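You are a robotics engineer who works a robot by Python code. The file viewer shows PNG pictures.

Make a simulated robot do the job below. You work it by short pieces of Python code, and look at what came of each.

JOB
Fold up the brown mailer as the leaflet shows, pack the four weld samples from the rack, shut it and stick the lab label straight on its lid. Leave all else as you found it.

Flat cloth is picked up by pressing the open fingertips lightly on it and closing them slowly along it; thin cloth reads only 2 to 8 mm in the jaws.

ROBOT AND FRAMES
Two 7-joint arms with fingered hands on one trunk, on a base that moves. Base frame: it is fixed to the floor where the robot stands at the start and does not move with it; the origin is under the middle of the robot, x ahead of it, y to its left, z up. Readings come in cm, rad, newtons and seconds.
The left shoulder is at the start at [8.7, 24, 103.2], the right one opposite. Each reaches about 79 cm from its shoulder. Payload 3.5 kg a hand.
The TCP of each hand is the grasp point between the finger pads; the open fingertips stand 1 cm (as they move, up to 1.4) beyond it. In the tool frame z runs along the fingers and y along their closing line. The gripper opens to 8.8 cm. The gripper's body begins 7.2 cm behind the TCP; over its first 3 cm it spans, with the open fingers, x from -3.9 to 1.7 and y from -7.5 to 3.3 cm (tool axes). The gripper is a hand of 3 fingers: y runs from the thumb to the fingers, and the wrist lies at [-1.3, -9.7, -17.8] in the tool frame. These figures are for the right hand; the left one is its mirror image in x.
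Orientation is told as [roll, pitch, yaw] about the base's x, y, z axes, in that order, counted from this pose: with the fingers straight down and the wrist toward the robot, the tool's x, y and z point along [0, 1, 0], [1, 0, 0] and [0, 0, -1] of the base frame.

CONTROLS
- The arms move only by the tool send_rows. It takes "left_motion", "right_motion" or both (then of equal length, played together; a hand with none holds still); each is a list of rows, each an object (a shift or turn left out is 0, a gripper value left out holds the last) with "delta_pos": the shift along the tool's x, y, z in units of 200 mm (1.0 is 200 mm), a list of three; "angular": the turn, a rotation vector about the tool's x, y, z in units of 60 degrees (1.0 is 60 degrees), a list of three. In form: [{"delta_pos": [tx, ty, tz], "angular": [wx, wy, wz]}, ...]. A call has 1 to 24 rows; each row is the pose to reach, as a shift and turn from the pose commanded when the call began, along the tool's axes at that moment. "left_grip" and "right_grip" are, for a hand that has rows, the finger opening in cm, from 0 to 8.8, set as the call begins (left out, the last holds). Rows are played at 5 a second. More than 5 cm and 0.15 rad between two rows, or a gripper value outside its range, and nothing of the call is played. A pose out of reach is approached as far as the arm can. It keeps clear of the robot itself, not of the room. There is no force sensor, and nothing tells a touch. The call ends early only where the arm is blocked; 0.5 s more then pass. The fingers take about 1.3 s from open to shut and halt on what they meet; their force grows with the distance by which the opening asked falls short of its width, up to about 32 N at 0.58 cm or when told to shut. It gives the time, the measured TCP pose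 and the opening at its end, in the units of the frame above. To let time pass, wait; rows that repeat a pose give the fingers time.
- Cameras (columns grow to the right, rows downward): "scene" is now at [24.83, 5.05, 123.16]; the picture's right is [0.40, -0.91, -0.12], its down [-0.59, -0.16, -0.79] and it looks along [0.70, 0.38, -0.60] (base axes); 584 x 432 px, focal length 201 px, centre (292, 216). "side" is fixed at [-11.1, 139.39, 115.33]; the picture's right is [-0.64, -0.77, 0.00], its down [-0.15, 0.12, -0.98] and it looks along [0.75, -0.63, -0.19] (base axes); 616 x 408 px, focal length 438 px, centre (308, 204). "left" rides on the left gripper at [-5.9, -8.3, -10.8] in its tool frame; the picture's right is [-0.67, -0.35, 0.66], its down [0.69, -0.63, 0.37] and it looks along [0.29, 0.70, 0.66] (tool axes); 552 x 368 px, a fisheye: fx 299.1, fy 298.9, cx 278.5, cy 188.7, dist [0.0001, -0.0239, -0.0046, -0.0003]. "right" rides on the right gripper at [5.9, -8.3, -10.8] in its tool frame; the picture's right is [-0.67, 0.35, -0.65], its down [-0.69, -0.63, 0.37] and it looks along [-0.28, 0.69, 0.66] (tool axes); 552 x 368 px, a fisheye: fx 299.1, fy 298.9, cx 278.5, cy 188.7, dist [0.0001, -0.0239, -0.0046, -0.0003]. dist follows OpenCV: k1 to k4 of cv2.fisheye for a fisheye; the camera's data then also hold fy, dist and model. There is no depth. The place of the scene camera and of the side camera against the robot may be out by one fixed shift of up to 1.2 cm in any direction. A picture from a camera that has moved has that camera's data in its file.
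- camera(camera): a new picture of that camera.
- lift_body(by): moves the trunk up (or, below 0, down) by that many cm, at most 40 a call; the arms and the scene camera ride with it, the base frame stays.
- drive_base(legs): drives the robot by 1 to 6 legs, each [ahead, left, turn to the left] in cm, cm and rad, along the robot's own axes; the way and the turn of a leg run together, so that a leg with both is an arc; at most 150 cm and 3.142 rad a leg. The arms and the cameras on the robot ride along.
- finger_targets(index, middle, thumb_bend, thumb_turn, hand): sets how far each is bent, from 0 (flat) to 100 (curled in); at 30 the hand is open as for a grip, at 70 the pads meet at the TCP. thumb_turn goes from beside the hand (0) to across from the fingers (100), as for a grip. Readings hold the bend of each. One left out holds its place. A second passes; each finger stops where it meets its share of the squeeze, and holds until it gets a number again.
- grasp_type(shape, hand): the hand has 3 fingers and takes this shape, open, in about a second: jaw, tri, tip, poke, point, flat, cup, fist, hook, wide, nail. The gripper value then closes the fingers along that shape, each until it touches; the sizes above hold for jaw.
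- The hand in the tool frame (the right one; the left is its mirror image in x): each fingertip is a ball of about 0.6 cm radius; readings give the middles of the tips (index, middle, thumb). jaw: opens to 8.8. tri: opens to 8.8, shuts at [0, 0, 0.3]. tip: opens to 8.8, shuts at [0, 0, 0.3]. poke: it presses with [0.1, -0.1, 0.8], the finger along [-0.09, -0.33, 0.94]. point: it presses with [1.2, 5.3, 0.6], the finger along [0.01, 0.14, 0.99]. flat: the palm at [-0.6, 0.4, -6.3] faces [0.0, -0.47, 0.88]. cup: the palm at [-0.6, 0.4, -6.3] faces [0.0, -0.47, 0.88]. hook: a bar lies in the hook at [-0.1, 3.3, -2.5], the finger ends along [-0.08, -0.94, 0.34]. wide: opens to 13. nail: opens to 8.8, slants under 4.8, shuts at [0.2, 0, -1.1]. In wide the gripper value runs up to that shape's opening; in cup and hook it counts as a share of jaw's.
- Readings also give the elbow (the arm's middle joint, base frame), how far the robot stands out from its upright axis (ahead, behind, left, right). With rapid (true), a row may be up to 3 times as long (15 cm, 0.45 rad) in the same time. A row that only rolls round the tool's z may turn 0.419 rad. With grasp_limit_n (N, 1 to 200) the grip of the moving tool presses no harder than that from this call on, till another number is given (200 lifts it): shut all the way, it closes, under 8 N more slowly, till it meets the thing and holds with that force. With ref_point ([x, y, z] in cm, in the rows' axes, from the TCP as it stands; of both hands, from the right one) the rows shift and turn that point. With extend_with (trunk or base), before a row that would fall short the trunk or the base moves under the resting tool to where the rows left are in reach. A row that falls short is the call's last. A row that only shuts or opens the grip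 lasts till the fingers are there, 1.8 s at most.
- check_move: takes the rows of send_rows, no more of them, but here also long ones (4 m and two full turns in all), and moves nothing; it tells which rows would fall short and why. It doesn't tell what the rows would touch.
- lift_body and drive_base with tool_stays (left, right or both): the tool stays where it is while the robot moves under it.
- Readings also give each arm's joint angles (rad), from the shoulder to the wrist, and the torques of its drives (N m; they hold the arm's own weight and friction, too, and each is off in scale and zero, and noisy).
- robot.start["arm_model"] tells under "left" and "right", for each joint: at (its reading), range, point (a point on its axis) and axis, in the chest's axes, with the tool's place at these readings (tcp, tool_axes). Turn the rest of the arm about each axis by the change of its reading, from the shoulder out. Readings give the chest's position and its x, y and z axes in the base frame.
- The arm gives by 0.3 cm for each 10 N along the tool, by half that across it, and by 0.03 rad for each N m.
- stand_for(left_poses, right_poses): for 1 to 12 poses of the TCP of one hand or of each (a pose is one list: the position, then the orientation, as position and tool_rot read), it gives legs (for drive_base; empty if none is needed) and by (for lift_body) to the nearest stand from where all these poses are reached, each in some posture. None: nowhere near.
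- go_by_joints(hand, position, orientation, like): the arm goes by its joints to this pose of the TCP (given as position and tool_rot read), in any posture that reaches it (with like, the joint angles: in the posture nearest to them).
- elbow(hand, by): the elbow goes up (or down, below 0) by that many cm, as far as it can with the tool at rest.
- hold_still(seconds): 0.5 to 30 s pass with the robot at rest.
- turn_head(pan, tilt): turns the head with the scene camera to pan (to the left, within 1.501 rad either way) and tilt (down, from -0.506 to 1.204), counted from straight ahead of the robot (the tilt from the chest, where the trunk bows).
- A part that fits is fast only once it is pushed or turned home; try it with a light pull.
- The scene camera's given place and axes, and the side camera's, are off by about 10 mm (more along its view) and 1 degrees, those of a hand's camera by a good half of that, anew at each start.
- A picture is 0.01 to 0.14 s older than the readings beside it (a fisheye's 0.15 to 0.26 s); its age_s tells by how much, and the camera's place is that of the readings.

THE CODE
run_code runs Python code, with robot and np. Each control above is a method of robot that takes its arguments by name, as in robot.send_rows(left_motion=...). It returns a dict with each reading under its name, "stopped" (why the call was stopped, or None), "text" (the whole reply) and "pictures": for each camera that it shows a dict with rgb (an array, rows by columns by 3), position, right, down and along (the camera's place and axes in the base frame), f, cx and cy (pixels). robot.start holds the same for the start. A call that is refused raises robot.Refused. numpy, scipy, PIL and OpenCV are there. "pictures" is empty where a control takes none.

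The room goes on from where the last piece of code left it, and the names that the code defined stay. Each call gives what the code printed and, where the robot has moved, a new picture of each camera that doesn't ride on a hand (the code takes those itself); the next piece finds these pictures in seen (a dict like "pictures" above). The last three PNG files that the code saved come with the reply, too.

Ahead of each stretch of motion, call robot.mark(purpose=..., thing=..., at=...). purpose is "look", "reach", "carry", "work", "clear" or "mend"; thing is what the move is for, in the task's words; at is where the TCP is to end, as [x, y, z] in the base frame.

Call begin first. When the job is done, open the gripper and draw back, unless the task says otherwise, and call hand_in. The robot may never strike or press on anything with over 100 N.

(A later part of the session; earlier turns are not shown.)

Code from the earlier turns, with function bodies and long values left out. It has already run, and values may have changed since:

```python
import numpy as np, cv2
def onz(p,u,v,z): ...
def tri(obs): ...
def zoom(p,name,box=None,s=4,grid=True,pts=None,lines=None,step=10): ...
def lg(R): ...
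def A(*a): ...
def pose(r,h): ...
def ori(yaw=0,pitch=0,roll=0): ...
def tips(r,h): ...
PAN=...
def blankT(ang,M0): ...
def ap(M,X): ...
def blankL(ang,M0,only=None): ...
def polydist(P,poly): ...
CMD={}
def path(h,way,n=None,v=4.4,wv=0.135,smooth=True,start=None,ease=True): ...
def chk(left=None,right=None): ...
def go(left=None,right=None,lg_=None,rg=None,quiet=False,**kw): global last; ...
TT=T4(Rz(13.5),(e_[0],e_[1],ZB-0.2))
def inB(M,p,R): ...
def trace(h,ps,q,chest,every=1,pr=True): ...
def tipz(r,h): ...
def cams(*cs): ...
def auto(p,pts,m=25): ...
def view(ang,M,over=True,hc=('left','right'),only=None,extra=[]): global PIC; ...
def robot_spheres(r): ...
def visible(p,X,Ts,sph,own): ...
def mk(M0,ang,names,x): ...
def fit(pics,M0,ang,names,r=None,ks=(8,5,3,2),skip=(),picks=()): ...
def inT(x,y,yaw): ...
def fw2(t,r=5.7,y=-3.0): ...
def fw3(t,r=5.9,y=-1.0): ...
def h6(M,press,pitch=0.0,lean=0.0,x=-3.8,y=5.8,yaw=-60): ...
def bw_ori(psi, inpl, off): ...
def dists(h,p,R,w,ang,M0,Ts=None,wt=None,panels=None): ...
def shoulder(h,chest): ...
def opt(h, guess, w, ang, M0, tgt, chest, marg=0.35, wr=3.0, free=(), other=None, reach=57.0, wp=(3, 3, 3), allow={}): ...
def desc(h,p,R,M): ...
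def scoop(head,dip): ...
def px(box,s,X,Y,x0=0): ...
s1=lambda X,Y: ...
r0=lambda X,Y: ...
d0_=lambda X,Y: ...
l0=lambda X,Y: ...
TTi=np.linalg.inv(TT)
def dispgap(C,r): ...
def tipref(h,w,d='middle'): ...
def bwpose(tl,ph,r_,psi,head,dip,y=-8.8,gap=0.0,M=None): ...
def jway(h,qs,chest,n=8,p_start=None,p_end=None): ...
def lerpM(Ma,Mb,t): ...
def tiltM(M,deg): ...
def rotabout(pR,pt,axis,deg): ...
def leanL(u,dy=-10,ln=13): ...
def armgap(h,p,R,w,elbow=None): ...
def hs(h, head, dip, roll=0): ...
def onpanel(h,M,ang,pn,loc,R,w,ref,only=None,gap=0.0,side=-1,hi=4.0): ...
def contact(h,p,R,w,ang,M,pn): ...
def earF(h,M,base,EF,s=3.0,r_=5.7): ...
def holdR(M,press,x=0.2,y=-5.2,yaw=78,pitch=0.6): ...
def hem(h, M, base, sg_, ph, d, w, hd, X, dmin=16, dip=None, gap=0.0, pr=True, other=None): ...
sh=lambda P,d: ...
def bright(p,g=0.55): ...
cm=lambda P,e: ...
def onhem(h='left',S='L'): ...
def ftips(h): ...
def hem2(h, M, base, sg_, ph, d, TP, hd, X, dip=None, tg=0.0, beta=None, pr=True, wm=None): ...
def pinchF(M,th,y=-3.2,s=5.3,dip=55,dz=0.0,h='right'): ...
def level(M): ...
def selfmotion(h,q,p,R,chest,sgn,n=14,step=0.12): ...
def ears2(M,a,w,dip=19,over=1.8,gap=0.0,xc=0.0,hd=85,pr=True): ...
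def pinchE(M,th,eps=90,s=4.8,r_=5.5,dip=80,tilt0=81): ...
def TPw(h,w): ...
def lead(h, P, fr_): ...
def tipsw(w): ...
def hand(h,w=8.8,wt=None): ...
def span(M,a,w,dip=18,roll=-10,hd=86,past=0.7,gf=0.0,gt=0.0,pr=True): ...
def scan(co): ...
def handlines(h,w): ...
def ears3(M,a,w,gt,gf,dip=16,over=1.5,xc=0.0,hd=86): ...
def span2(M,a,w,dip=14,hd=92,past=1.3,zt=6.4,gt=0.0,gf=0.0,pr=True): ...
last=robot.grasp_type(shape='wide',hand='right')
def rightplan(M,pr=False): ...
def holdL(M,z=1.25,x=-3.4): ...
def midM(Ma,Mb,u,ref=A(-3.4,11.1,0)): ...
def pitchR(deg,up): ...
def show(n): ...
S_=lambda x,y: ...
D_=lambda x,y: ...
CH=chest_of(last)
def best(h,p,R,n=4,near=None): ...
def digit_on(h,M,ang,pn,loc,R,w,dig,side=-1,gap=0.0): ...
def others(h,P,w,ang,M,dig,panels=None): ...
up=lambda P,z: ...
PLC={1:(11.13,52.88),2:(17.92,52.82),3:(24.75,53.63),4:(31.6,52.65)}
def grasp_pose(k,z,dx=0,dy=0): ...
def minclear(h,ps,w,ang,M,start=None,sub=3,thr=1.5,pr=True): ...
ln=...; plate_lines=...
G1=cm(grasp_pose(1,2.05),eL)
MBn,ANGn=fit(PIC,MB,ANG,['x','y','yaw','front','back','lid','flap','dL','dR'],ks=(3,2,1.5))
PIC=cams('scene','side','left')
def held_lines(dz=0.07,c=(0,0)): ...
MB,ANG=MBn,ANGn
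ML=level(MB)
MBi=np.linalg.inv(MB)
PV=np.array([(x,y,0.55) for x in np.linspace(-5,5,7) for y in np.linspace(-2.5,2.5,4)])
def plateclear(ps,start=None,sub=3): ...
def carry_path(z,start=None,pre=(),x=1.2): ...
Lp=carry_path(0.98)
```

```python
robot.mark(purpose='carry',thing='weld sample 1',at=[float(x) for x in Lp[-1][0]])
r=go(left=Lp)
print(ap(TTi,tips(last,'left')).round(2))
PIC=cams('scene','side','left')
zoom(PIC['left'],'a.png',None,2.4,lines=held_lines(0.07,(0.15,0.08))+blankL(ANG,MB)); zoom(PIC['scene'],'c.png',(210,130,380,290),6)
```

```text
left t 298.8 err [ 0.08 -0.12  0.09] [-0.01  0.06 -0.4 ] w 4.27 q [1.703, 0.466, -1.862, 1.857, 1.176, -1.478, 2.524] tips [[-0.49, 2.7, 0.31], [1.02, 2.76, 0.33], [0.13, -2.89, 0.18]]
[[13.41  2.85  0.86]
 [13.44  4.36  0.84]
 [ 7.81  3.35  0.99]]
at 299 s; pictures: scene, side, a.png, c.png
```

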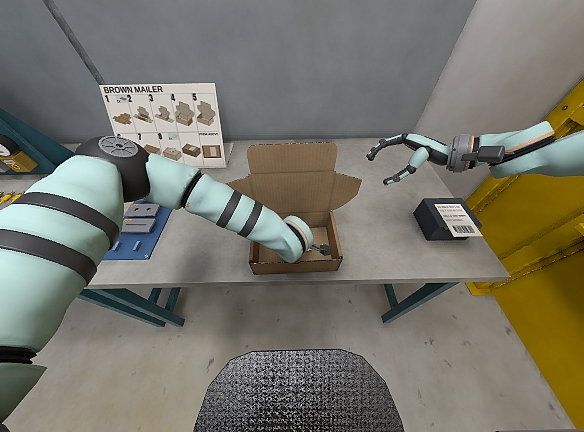

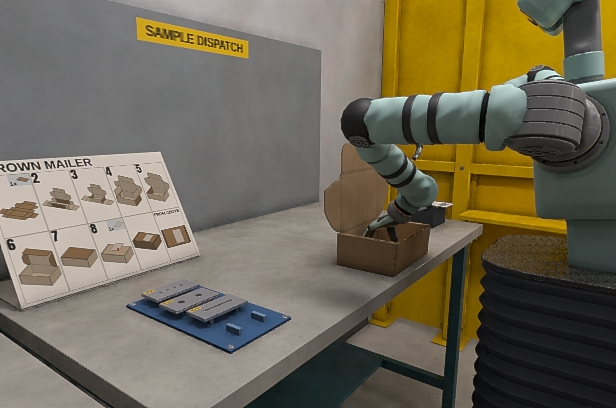

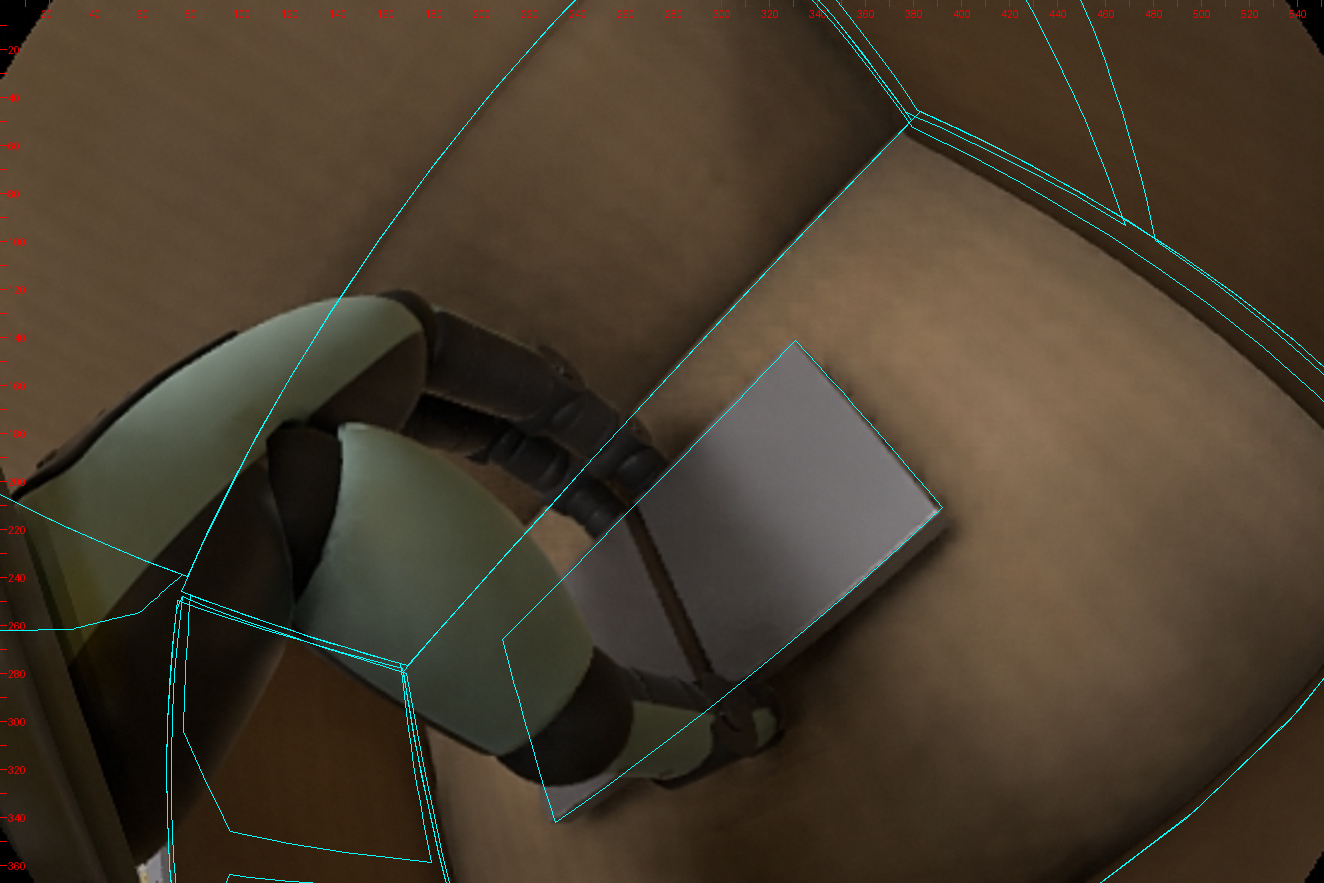

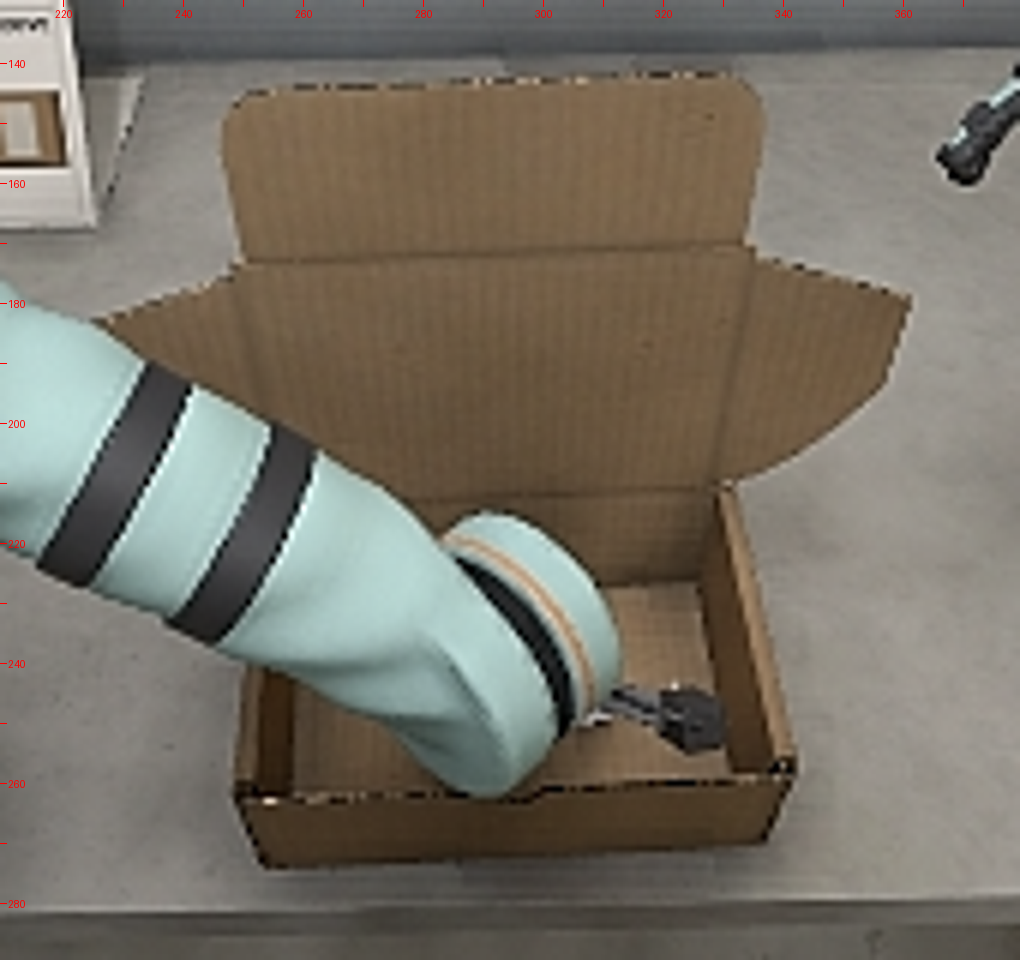

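```python
ln=sum([plate_lines(k) for k in (2,3,4)],[])
zoom(PIC['side'],'b.png',(130,270,270,335),10,lines=ln)
```

```text
at 299 s; pictures: b.png
```

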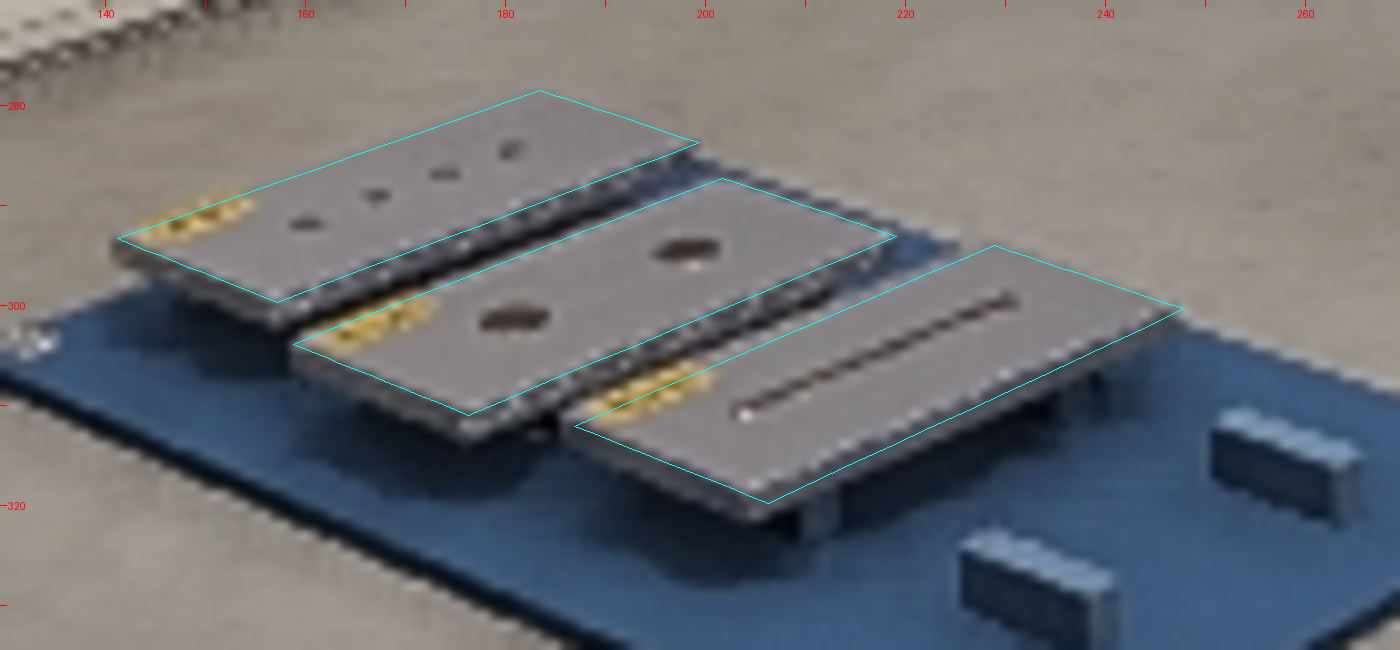

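```python
PLC[2]=(18.25,52.85); eL=A(0.03,0.03,0.15)
def back_path(k,start=None):
    s=start or CMD['left']; c=PLC[k]; z0=ap(MBi,s[0])[2]
    way=[inB(ML,A(0.6,0.3,7.5),ori(0)),inB(ML,A(0,4,11.0),ori(0)),inB(TT,A(8.8,19,12),ori(1)),inB(TT,A(9.8+(c[0]-11)*0.25,33,11),ori(0.5)),inB(TT,A(c[0]-1.0-(c[0]-11)*0.1,c[1]-4,8),ori(0)),cm(grasp_pose(k,5.0,-0.2),eL)]
    return [up(s,1.2)]+path('left',way,start=up(s,1.2),ease=False)+[cm(grasp_pose(k,3.4,-0.2),eL),cm(grasp_pose(k,2.65,-0.22),eL),cm(grasp_pose(k,2.1,-0.55),eL)]
Lp=back_path(2); print(len(Lp)); minclear('left',Lp,5.6,ANG,MB,thr=2.0); c=chk(left=Lp)
if 'every row' in c['text']:
    robot.mark(purpose='clear',thing='weld sample 1',at=[float(x) for x in CMD['left'][0]])
    r=go(left=[CMD['left']],lg_=5.6)
    robot.mark(purpose='reach',thing='weld sample 2',at=[float(x) for x in Lp[-1][0]])
    r=go(left=Lp); print(ap(TTi,tips(last,'left')).round(2))
    PIC=cams('scene','side','left'); ln=sum([plate_lines(k) for k in (2,3,4)],[])
    zoom(PIC['left'],'a.png',None,2.4,lines=ln,pts=tips(last,'left')); zoom(PIC['side'],'b.png',(130,240,290,350),9,lines=ln); zoom(PIC['scene'],'c.png',(210,130,380,290),6,lines=plate_lines(1,(1.2,0),0.7,0,ML))
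```

```text
18
left 5.6 {'base': (0.4, 'middle', 0), 'back': (1.36, 'middle', 0), 'table': (0.6, 'middle', 0), 'lid': (1.71, 'middle', 1)}
every row is in reach
left fingertips at the last pose, as now bent (base frame): [[57.7, 102.7, 81.8], [57.4, 104.2, 81.8], [52.1, 102.0, 81.9]]
left t 300.2 err [ 0.05 -0.09  0.11] [-0.13  0.03  0.12] w 5.82 q [1.705, 0.463, -1.861, 1.855, 1.183, -1.485, 2.532] tips [[-0.51, 3.51, 0.29], [0.88, 3.66, 0.27], [-0.03, -3.45, 0.28]]
left t 304.2 err [-0.12  0.14  0.37] [ 0.35  0.02 -0.15] w 5.63 q [1.499, 1.482, -2.082, 1.485, 1.541, -0.188, 0.564] tips [[-0.51, 3.51, 0.29], [0.89, 3.24, 0.28], [-0.03, -3.45, 0.28]]
[[21.08 52.47  2.03]
 [20.82 53.87  2.05]
 [14.13 52.97  2.04]]
at 304 s; pictures: scene, side, a.png, b.png, c.png
```

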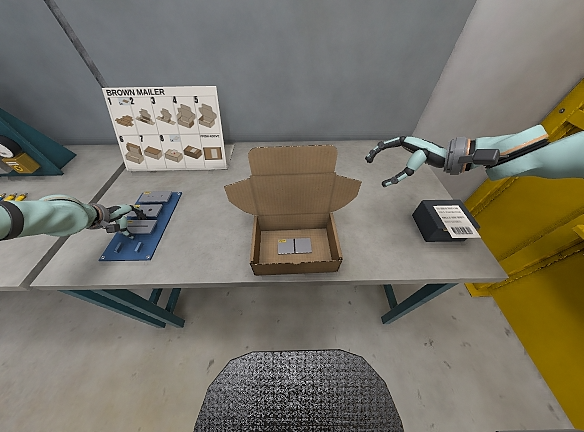

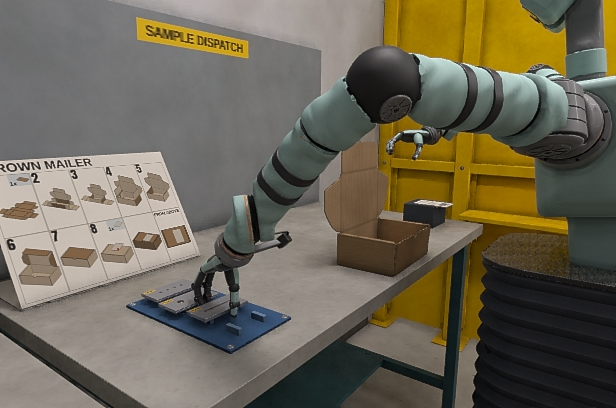

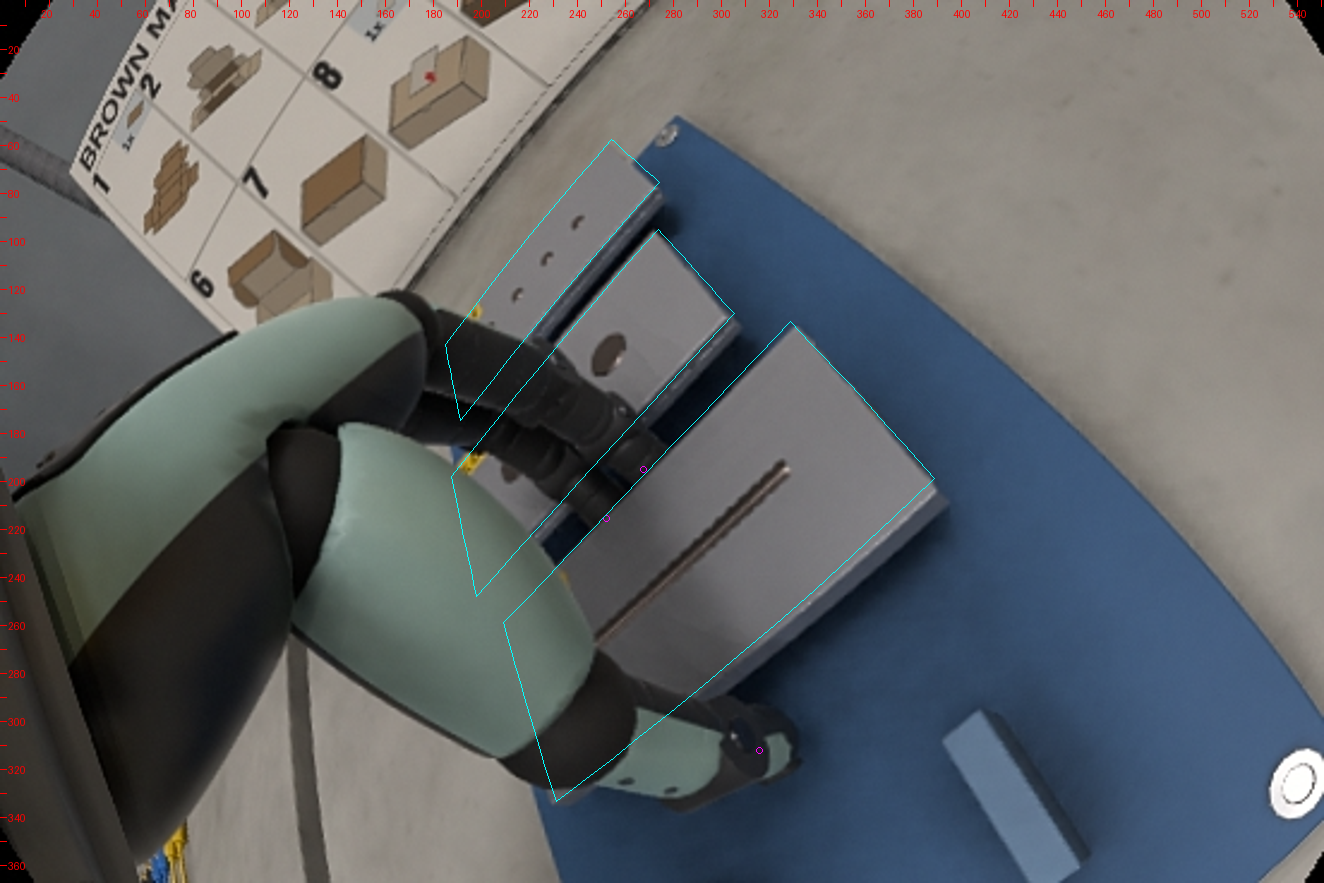

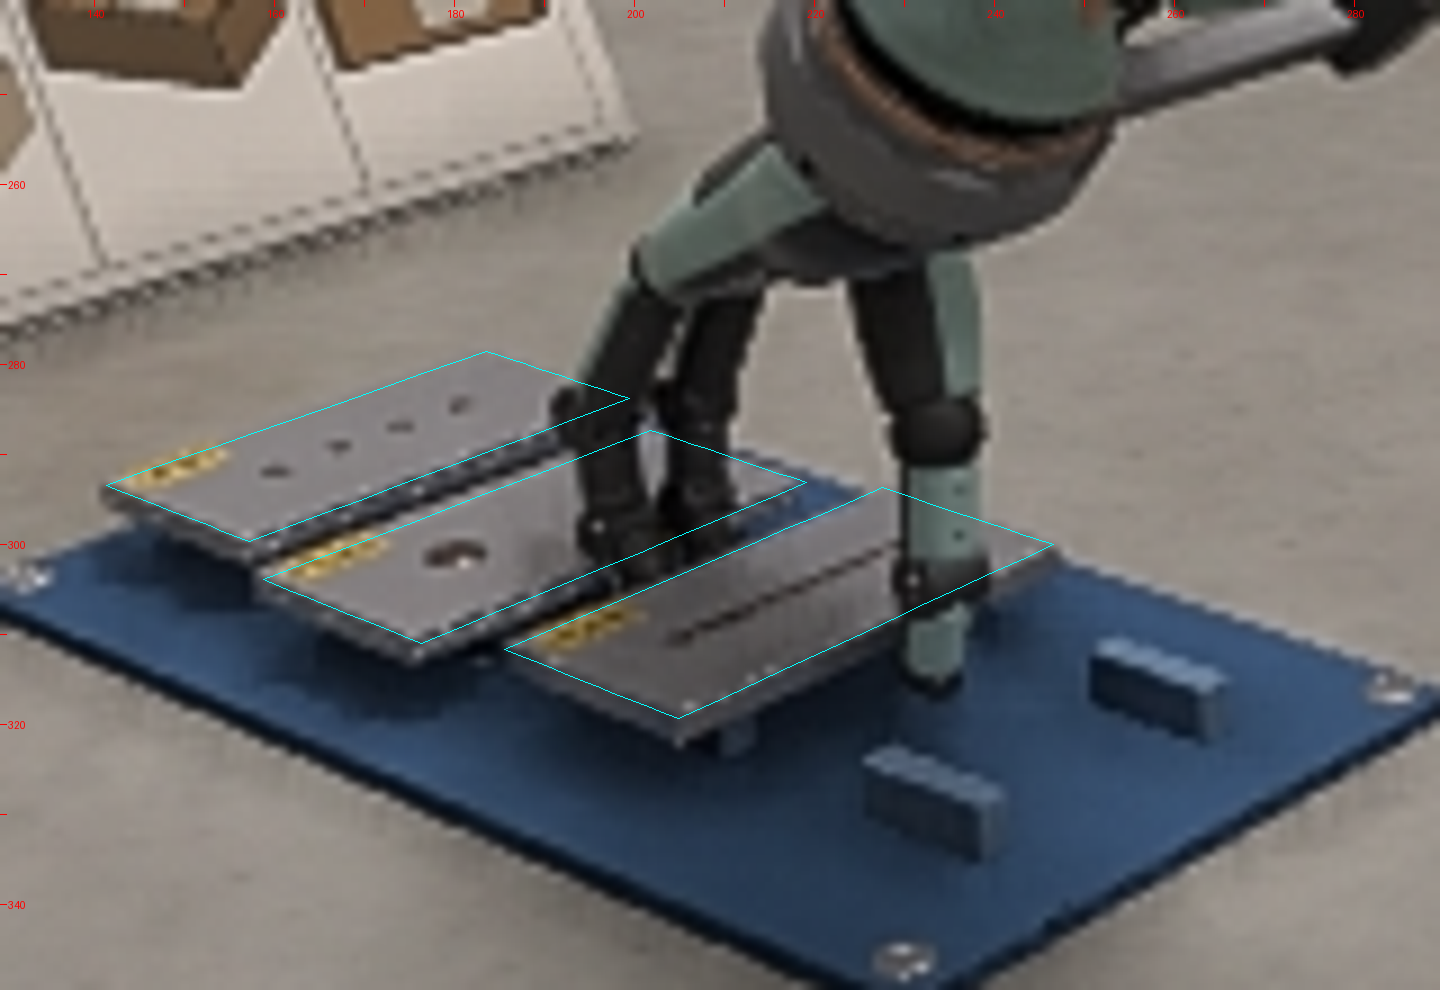

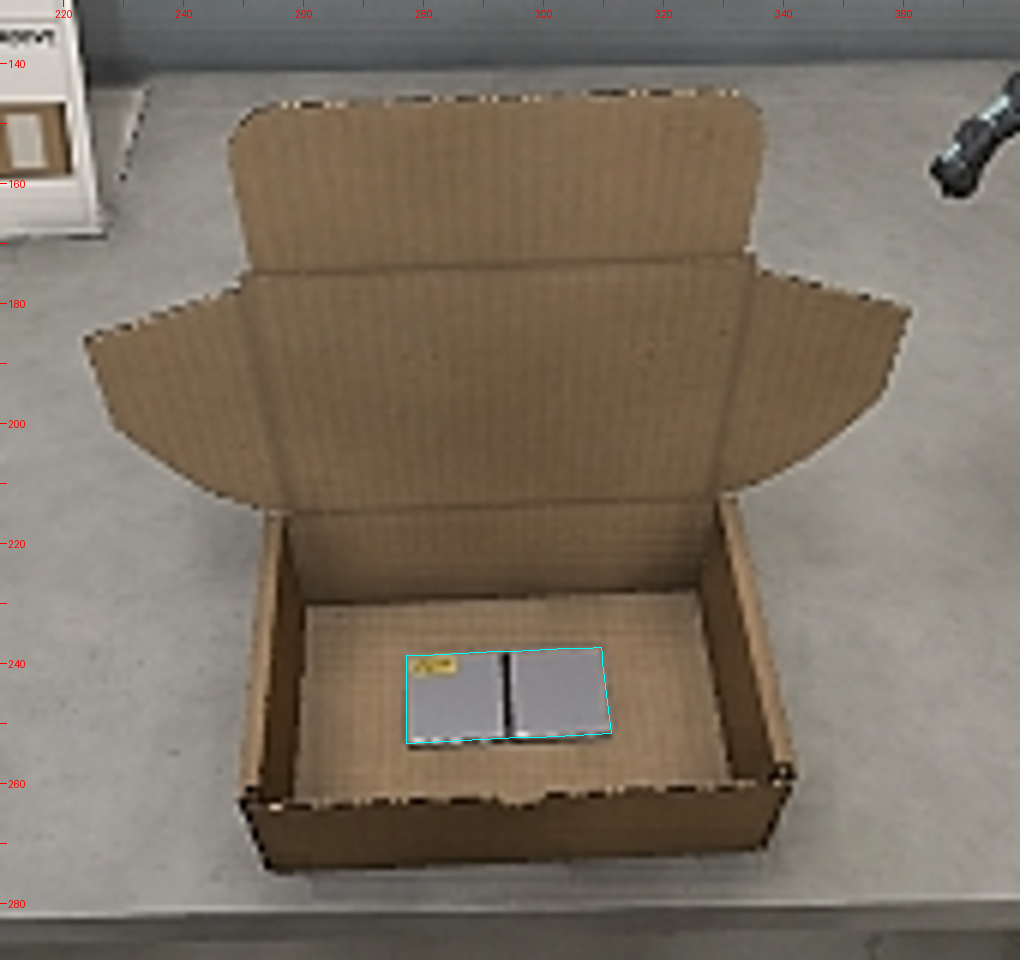

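```python
def pinch_and_carry(k,zB,dx=-0.65,dy=0.0):
    G=cm(grasp_pose(k,2.08,dx),eL)
    robot.mark(purpose='reach',thing='weld sample %d'%k,at=[float(x) for x in G[0]])
    r=go(left=[G],lg_=4.0,grasp_limit_n=14); print(ap(TTi,tips(last,'left')).round(2))
    P=cams('side','left'); zoom(P['left'],'a.png',None,1.6,lines=held_lines(0.07,(0.0,0.08)))
    if not 4.2<r['left_gripper_width']<5.1: print('odd width'); return None
    c=PLC[k]; s=up(G,2.0)
    way=[inB(TT,A(c[0]-1.2-(c[0]-11)*0.12,c[1]-4,7.8),ori(0)),inB(TT,A(9.3+(c[0]-11)*0.22,34,11.5),ori(0.5)),inB(TT,A(8.6,19,12.3),ori(1)),inB(ML,A(0,4,11.2),ori(0)),inB(ML,A(0.8,0.4+dy,7.8),ori(0)),inB(ML,A(1.2,dy,zB+2),ori(0))]
    Lp=[up(G,0.6),s]+path('left',way,start=s,ease=False,v=4.2)+[inB(ML,A(1.2,dy,zB+0.6),ori(0)),inB(ML,A(1.2,dy,zB),ori(0))]
    print(len(Lp)); o=minclear('left',Lp,4.6,ANG,MB,thr=2.0); plateclear(Lp); c=chk(left=Lp)
    if 'every row' not in c['text'] or any(v[0]<1 for kk,v in o.items() if kk not in('base','table')): return Lp
    robot.mark(purpose='carry',thing='weld sample %d'%k,at=[float(x) for x in Lp[-1][0]])
    r=go(left=Lp); print(ap(TTi,tips(last,'left')).round(2))
    P=cams('side','left'); zoom(P['left'],'b.png',None,2.0,lines=held_lines(0.07,(0.0,0.08))); zoom(P['side'],'c.png',(130,270,270,335),8,lines=sum([plate_lines(j) for j in range(k+1,5)],[]))
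    return Lp
Lp=pinch_and_carry(2,1.28)
```

```text
left t 305.0 err [0.1  0.14 0.06] [ 0.14  0.15 -0.09] w 4.94 q [1.497, 1.482, -2.082, 1.489, 1.534, -0.187, 0.569] tips [[-0.42, 3.15, 0.27], [0.85, 3.23, 0.31], [0.0, -3.14, 0.27]]
[[20.85 52.52  1.71]
 [20.93 53.79  1.68]
 [14.56 52.95  1.73]]
18
left 4.6 {'table': (0.5, 'middle', 17), 'lid': (1.8, 'middle', 15), 'back': (1.6, 'middle', 17), 'base': (0.3, 'middle', 17)}
plate {'base': (0.63, 17)}
every row is in reach
left fingertips at the last pose, as now bent (base frame): [[62.8, 53.2, 81.2], [62.4, 54.6, 81.2], [56.7, 52.1, 81.2]]
left t 309.2 err [-0.01 -0.19  0.23] [ 0.14 -0.08 -0.23] w 4.0 q [1.682, 0.471, -1.834, 1.857, 1.183, -1.51, 2.515] tips [[-0.48, 2.59, 0.24], [0.87, 2.57, 0.33], [0.05, -2.65, 0.37]]
[[13.2   2.81  1.37]
 [13.15  4.16  1.29]
 [ 7.95  3.22  1.23]]
at 309 s; pictures: scene, side, a.png, b.png, c.png
```

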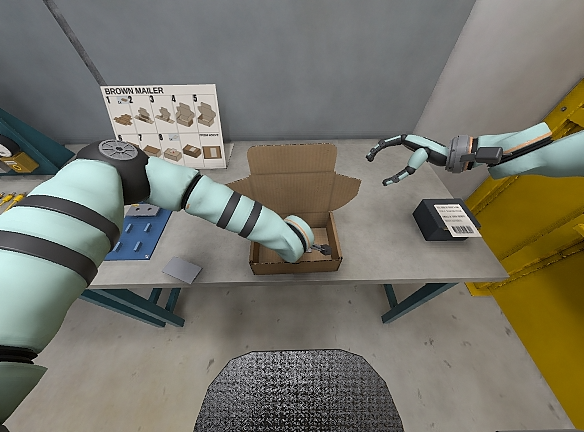

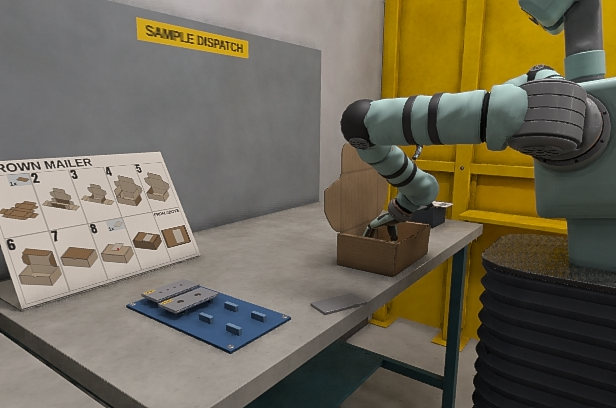

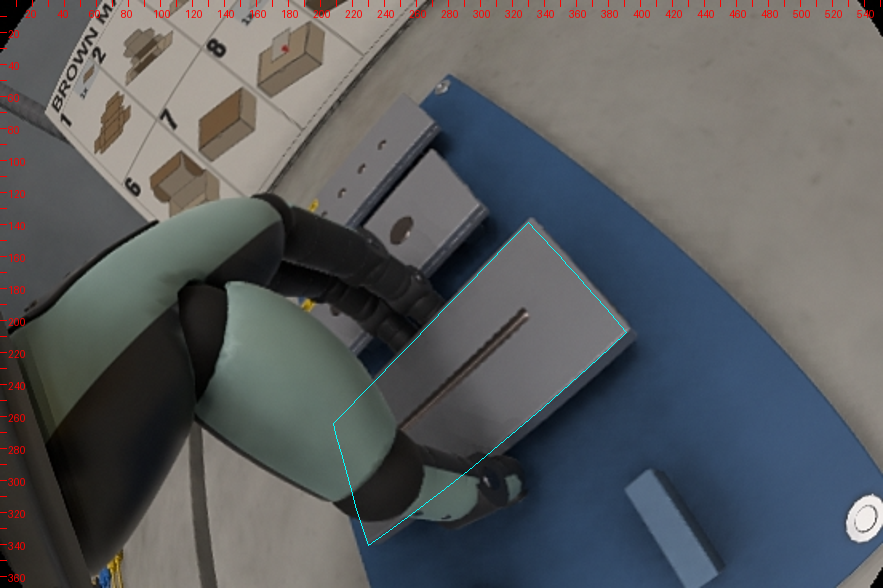

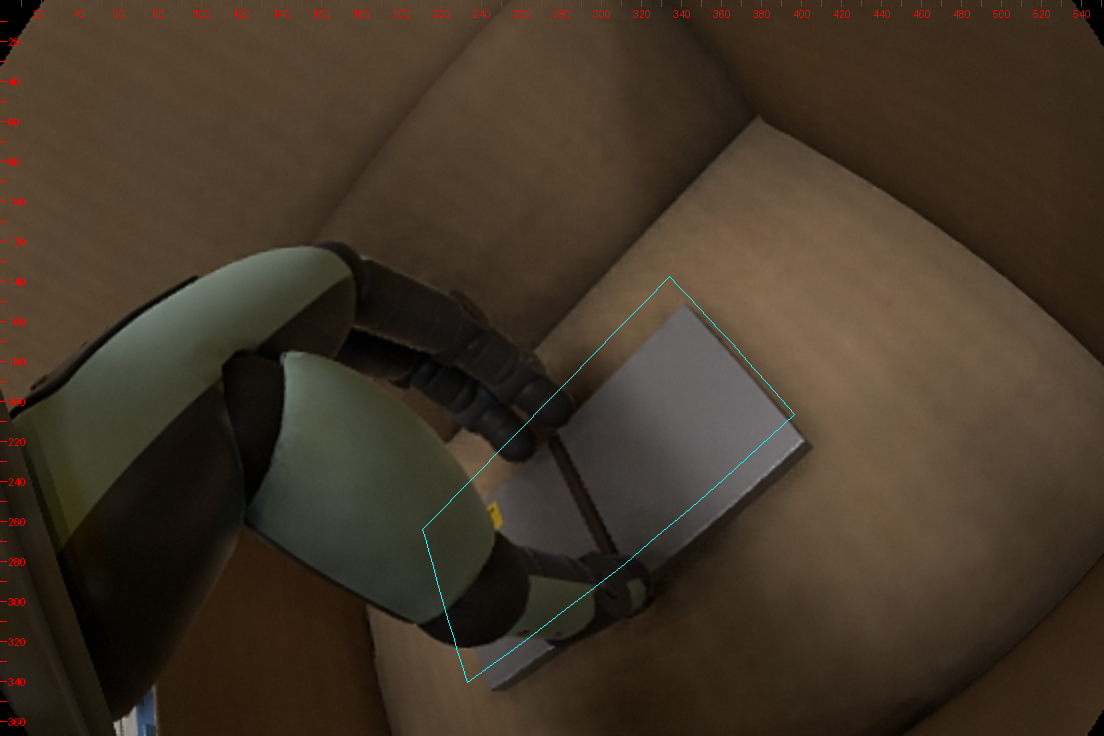

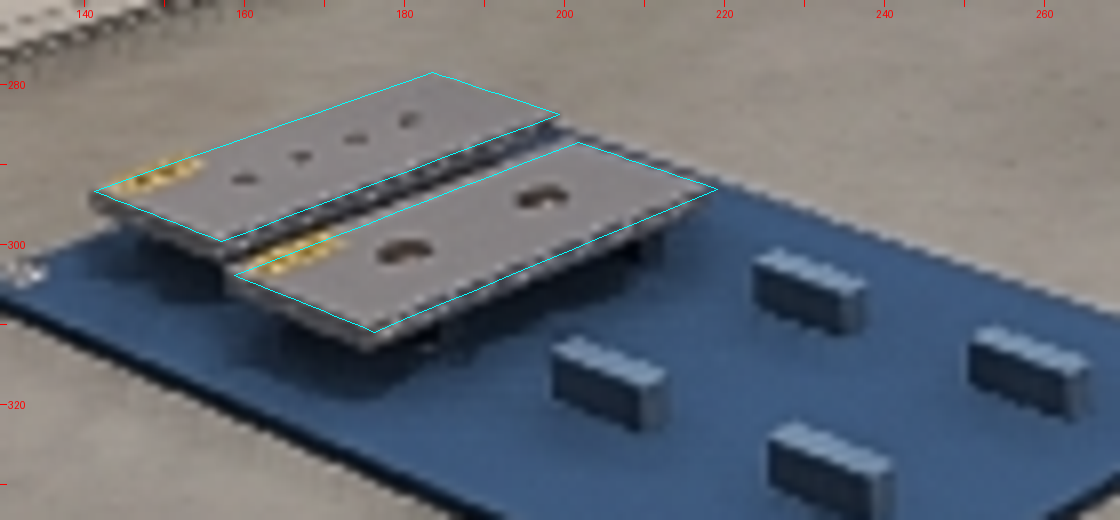

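```python
PIC=cams('scene','side')
zoom(PIC['scene'],'a.png',(150,245,215,295),18,step=5); zoom(PIC['side'],'b.png',(295,275,385,330),14,step=5)
print(last['text'])
```

```text
clock: 309.2
left_position: [59.54, 52.64, 81.66]
left_tool_rot: [0.002, -0.002, 0.259]
left_gripper_width: 4.0
left_shape: jaw
left_bend: [51.0, 52.0, 52.0, 100.0]
left_fingertips: [[-0.48, 2.59, 0.24], [0.87, 2.57, 0.33], [0.05, -2.65, 0.37]]
left_joint angles: [1.682, 0.471, -1.834, 1.857, 1.183, -1.51, 2.515]
left_joint torques: [8.92, 2.27, 2.66, 0.93, -0.06, 0.17, 0.03]
left_elbow: [45.89, 75.58, 114.93]
right_position: [66.41, 36.02, 106.14]
right_tool_rot: [0.845, -0.264, 0.571]
right_gripper_width: 5.36
right_shape: wide
right_bend: [45.0, 45.0, 47.0, 100.0]
right_fingertips: [[0.51, 3.35, 0.32], [-0.97, 3.32, 0.31], [0.0, -3.35, 0.2]]
right_joint angles: [2.114, 1.566, -2.248, 2.007, 0.426, 0.431, 1.88]
right_joint torques: [9.0, -2.14, 5.5, -1.92, 0.34, 0.18, -0.17]
right_elbow: [45.22, -0.41, 127.44]
left joints allow a turn about the tool's z of: [3.665, -0.524]
trunk travel left (down, up): [-22.3, 23.2]
robot x, y, heading: [15.06, 42.22, 0.236]
stands out: [55.0, 25.9, 31.4, 56.6]
chest position: [16.54, 42.79, 114.65]
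chest axes: [[0.962, 0.2313, -0.1452], [-0.2336, 0.9723, 0.0013], [0.1415, 0.0327, 0.9894]]
head pan, tilt: [0.0, 0.75]
at 309 s; pictures: a.png, b.png
```

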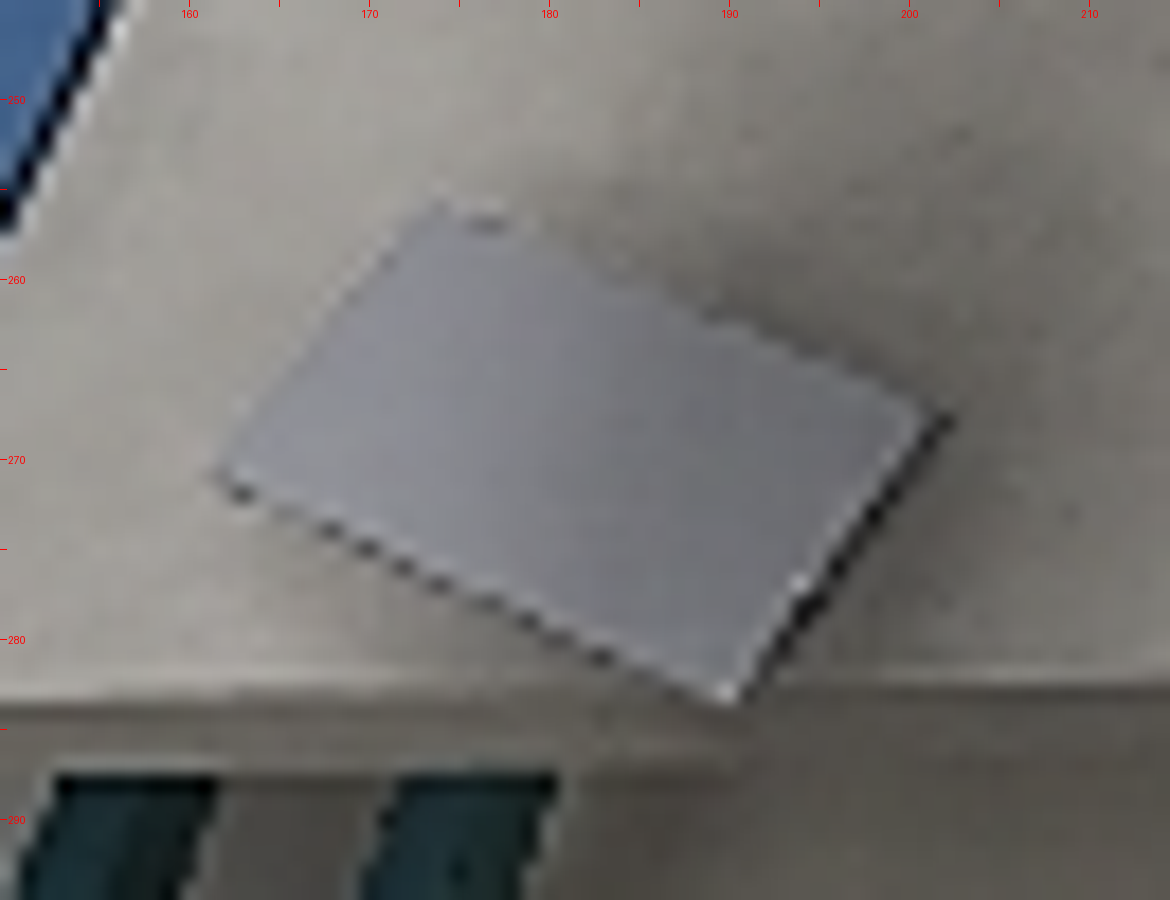

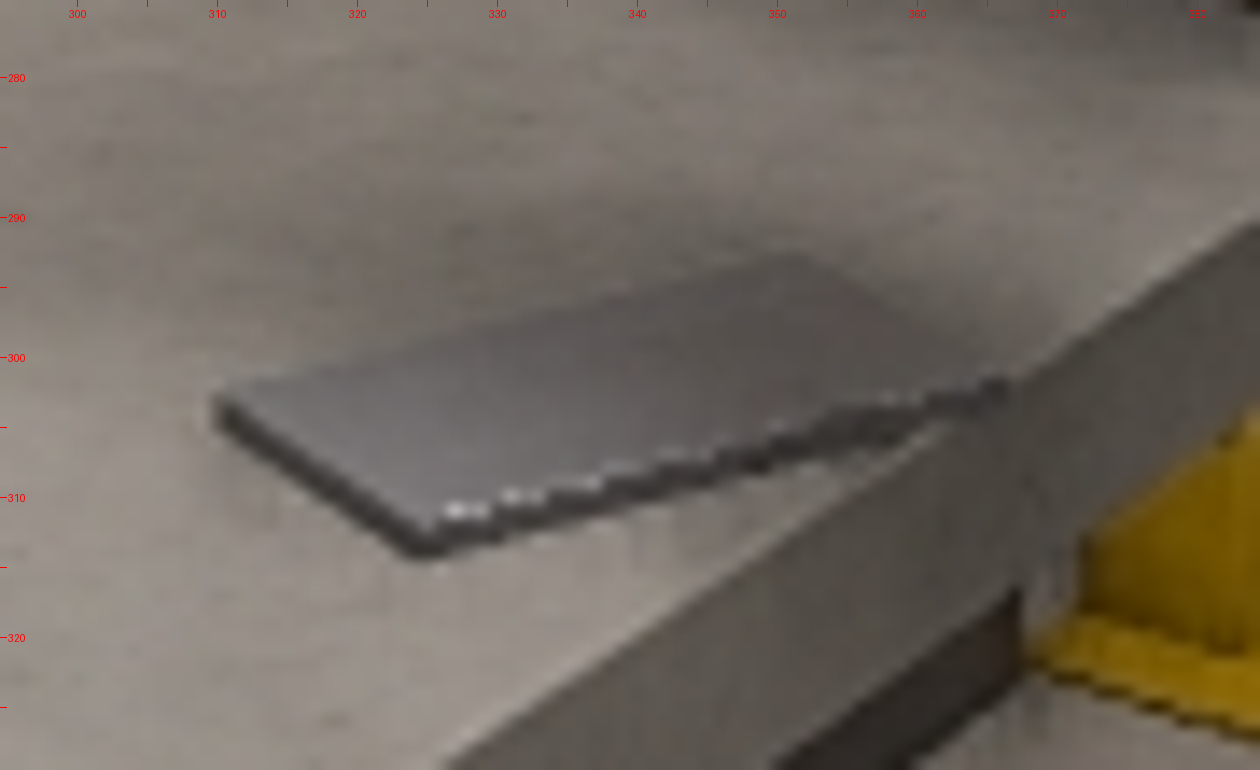

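```python
S2=lambda x,y:(150+x/18-.5,245+y/18-.5); D2=lambda x,y:(295+x/14-.5,275+y/14-.5)
cs=[((215,472),(422,530)),((728,702),(1005,378)),((932,405),(795,250)),((432,198),(215,395))]
X=[]
for a,b in cs:
    x,e=tri([(PIC['scene'],*S2(*a)),(PIC['side'],*D2(*b))]); print(ap(TTi,x).round(2),e, ap(TTi,onz(PIC['scene'],*S2(*a),80.65)).round(2),ap(TTi,onz(PIC['side'],*D2(*b),80.65)).round(2)); X.append(ap(TTi,x))
X=np.array(X); print(X.mean(0),np.linalg.norm(X-np.roll(X,-1,0),axis=1))
d=(X[0]-X[1]+X[3]-X[2]); print('yaw',np.degrees(np.arctan2(d[1],d[0]))-90)
print(robot.start['text'][:1500])
```

```text
[ 3.43 40.18  0.34] [0.03, 0.03] [ 3.34 40.02  0.6 ] [ 3.06 40.69  0.6 ]
[-0.36 31.2   0.33] [0.04, 0.04] [-0.42 31.08  0.6 ] [-0.71 31.8   0.6 ]
[ 4.16 29.32  0.5 ] [0.06, 0.06] [ 4.18 29.3   0.6 ] [ 3.95 29.57  0.6 ]
[ 8.03 38.43  0.4 ] [0.02, 0.02] [ 7.94 38.31  0.6 ] [ 7.73 38.82  0.6 ]
[ 3.81 34.78  0.39] [9.75 4.9  9.9  4.93]
yaw -22.923593369210423
clock: 0.0
left_position: [34.62, 36.94, 109.6]
left_tool_rot: [-0.002, 0.002, 0.001]
left_gripper_width: 8.77
left_shape: jaw
left_bend: [30.0, 30.0, 30.0, 97.0]
left_fingertips: [[-0.55, 4.9, 0.18], [0.87, 4.98, 0.3], [-0.07, -5.05, 0.12]]
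left_joint angles: [-0.372, 1.662, 1.587, 2.176, 2.588, -2.154, 1.433]
left_joint torques: [1.58, 4.79, 2.33, -2.84, -0.17, 0.11, 0.08]
left_elbow: [9.07, 53.75, 108.93]
right_position: [40.5, 0.73, 108.8]
right_tool_rot: [-0.002, 0.001, 0.001]
right_gripper_width: 8.76
right_shape: jaw
right_bend: [30.0, 30.0, 30.0, 97.0]
right_fingertips: [[0.51, 4.92, 0.16], [-0.84, 4.99, 0.35], [-0.01, -5.03, 0.11]]
right_joint angles: [2.532, 0.864, -1.316, 2.026, -2.086, 1.984, -2.072]
right_joint torques: [9.66, 1.82, 4.1, -3.89, -0.26, -0.28, -0.12]
right_elbow: [33.04, -29.34, 126.11]
trunk travel left (down, up): [-12.5, 33.0]
robot x, y, heading: [-0.16, -0.09, 0.002]
stands out: [46.9, 23.8, 60.7, 34.8]
chest position: [5.84, 0.04, 103.77]
chest axes: [[0.9587, -0.0004, -0.2843], [0.0, 1.0, -0.0014], [0.2843, 0.0014, 0.9587]]
head pan, tilt: [0.426, 0.386]
at 309 s; pictures: none, as the robot has not moved
```

```python
F2=(3.82,34.78); FY=-22.9
def fpose(z,c=None,yaw=None): c=c or F2; return inB(TT,A(c[0],c[1],z),ori(FY if yaw is None else yaw))
s=up(CMD['left'],1.5)
Lp=[s]+path('left',[inB(ML,A(0.6,0.3,7.5),ori(0)),inB(ML,A(-0.3,4,11.0),ori(-2)),inB(TT,A(7.5,18,11.8),ori(-10)),inB(TT,A(5,29.5,9),ori(-19)),fpose(3.6)],start=s,ease=True)
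print(len(Lp)); minclear('left',Lp,5.9,ANG,MB,thr=2.0); c=chk(left=Lp)
if 'every row' in c['text']:
    robot.mark(purpose='mend',thing='weld sample 2 (slipped onto the bench)',at=[float(x) for x in fpose(0.8)[0]])
    r=go(left=Lp,lg_=5.9); print(ap(TTi,tips(last,'left')).round(2))
    PIC=cams('scene','side','left'); ln=plate_lines(2,F2,0.45,FY)
    zoom(PIC['left'],'a.png',None,2.4,lines=ln,pts=tips(last,'left')); zoom(PIC['side'],'b.png',(280,240,400,335),10,lines=ln); zoom(PIC['scene'],'c.png',(210,130,380,290),5,lines=plate_lines(1,(1.2,0),0.7,0,ML))
```

```text
12
left 5.9 {'base': (0.8, 'middle', 0), 'back': (1.29, 'middle', 0), 'table': (1.0, 'middle', 0), 'lid': (1.49, 'middle', 1)}
every row is in reach
left fingertips at the last pose, as now bent (base frame): [[48.2, 80.9, 83.5], [48.4, 82.3, 83.5], [43.0, 82.2, 83.5]]
left t 312.1 err [-0.01 -0.1   0.19] [ 0.27 -0.1   0.  ] w 6.05 q [1.4, 1.693, -1.925, 2.3, 0.532, -0.536, 1.4] tips [[-0.5, 3.48, 0.4], [0.92, 3.5, 0.24], [-0.04, -3.76, 0.29]]
[[ 6.8  32.87  3.39]
 [ 7.37 34.17  3.56]
 [ 0.31 36.11  3.5 ]]
at 312 s; pictures: scene, side, a.png, b.png, c.png
```

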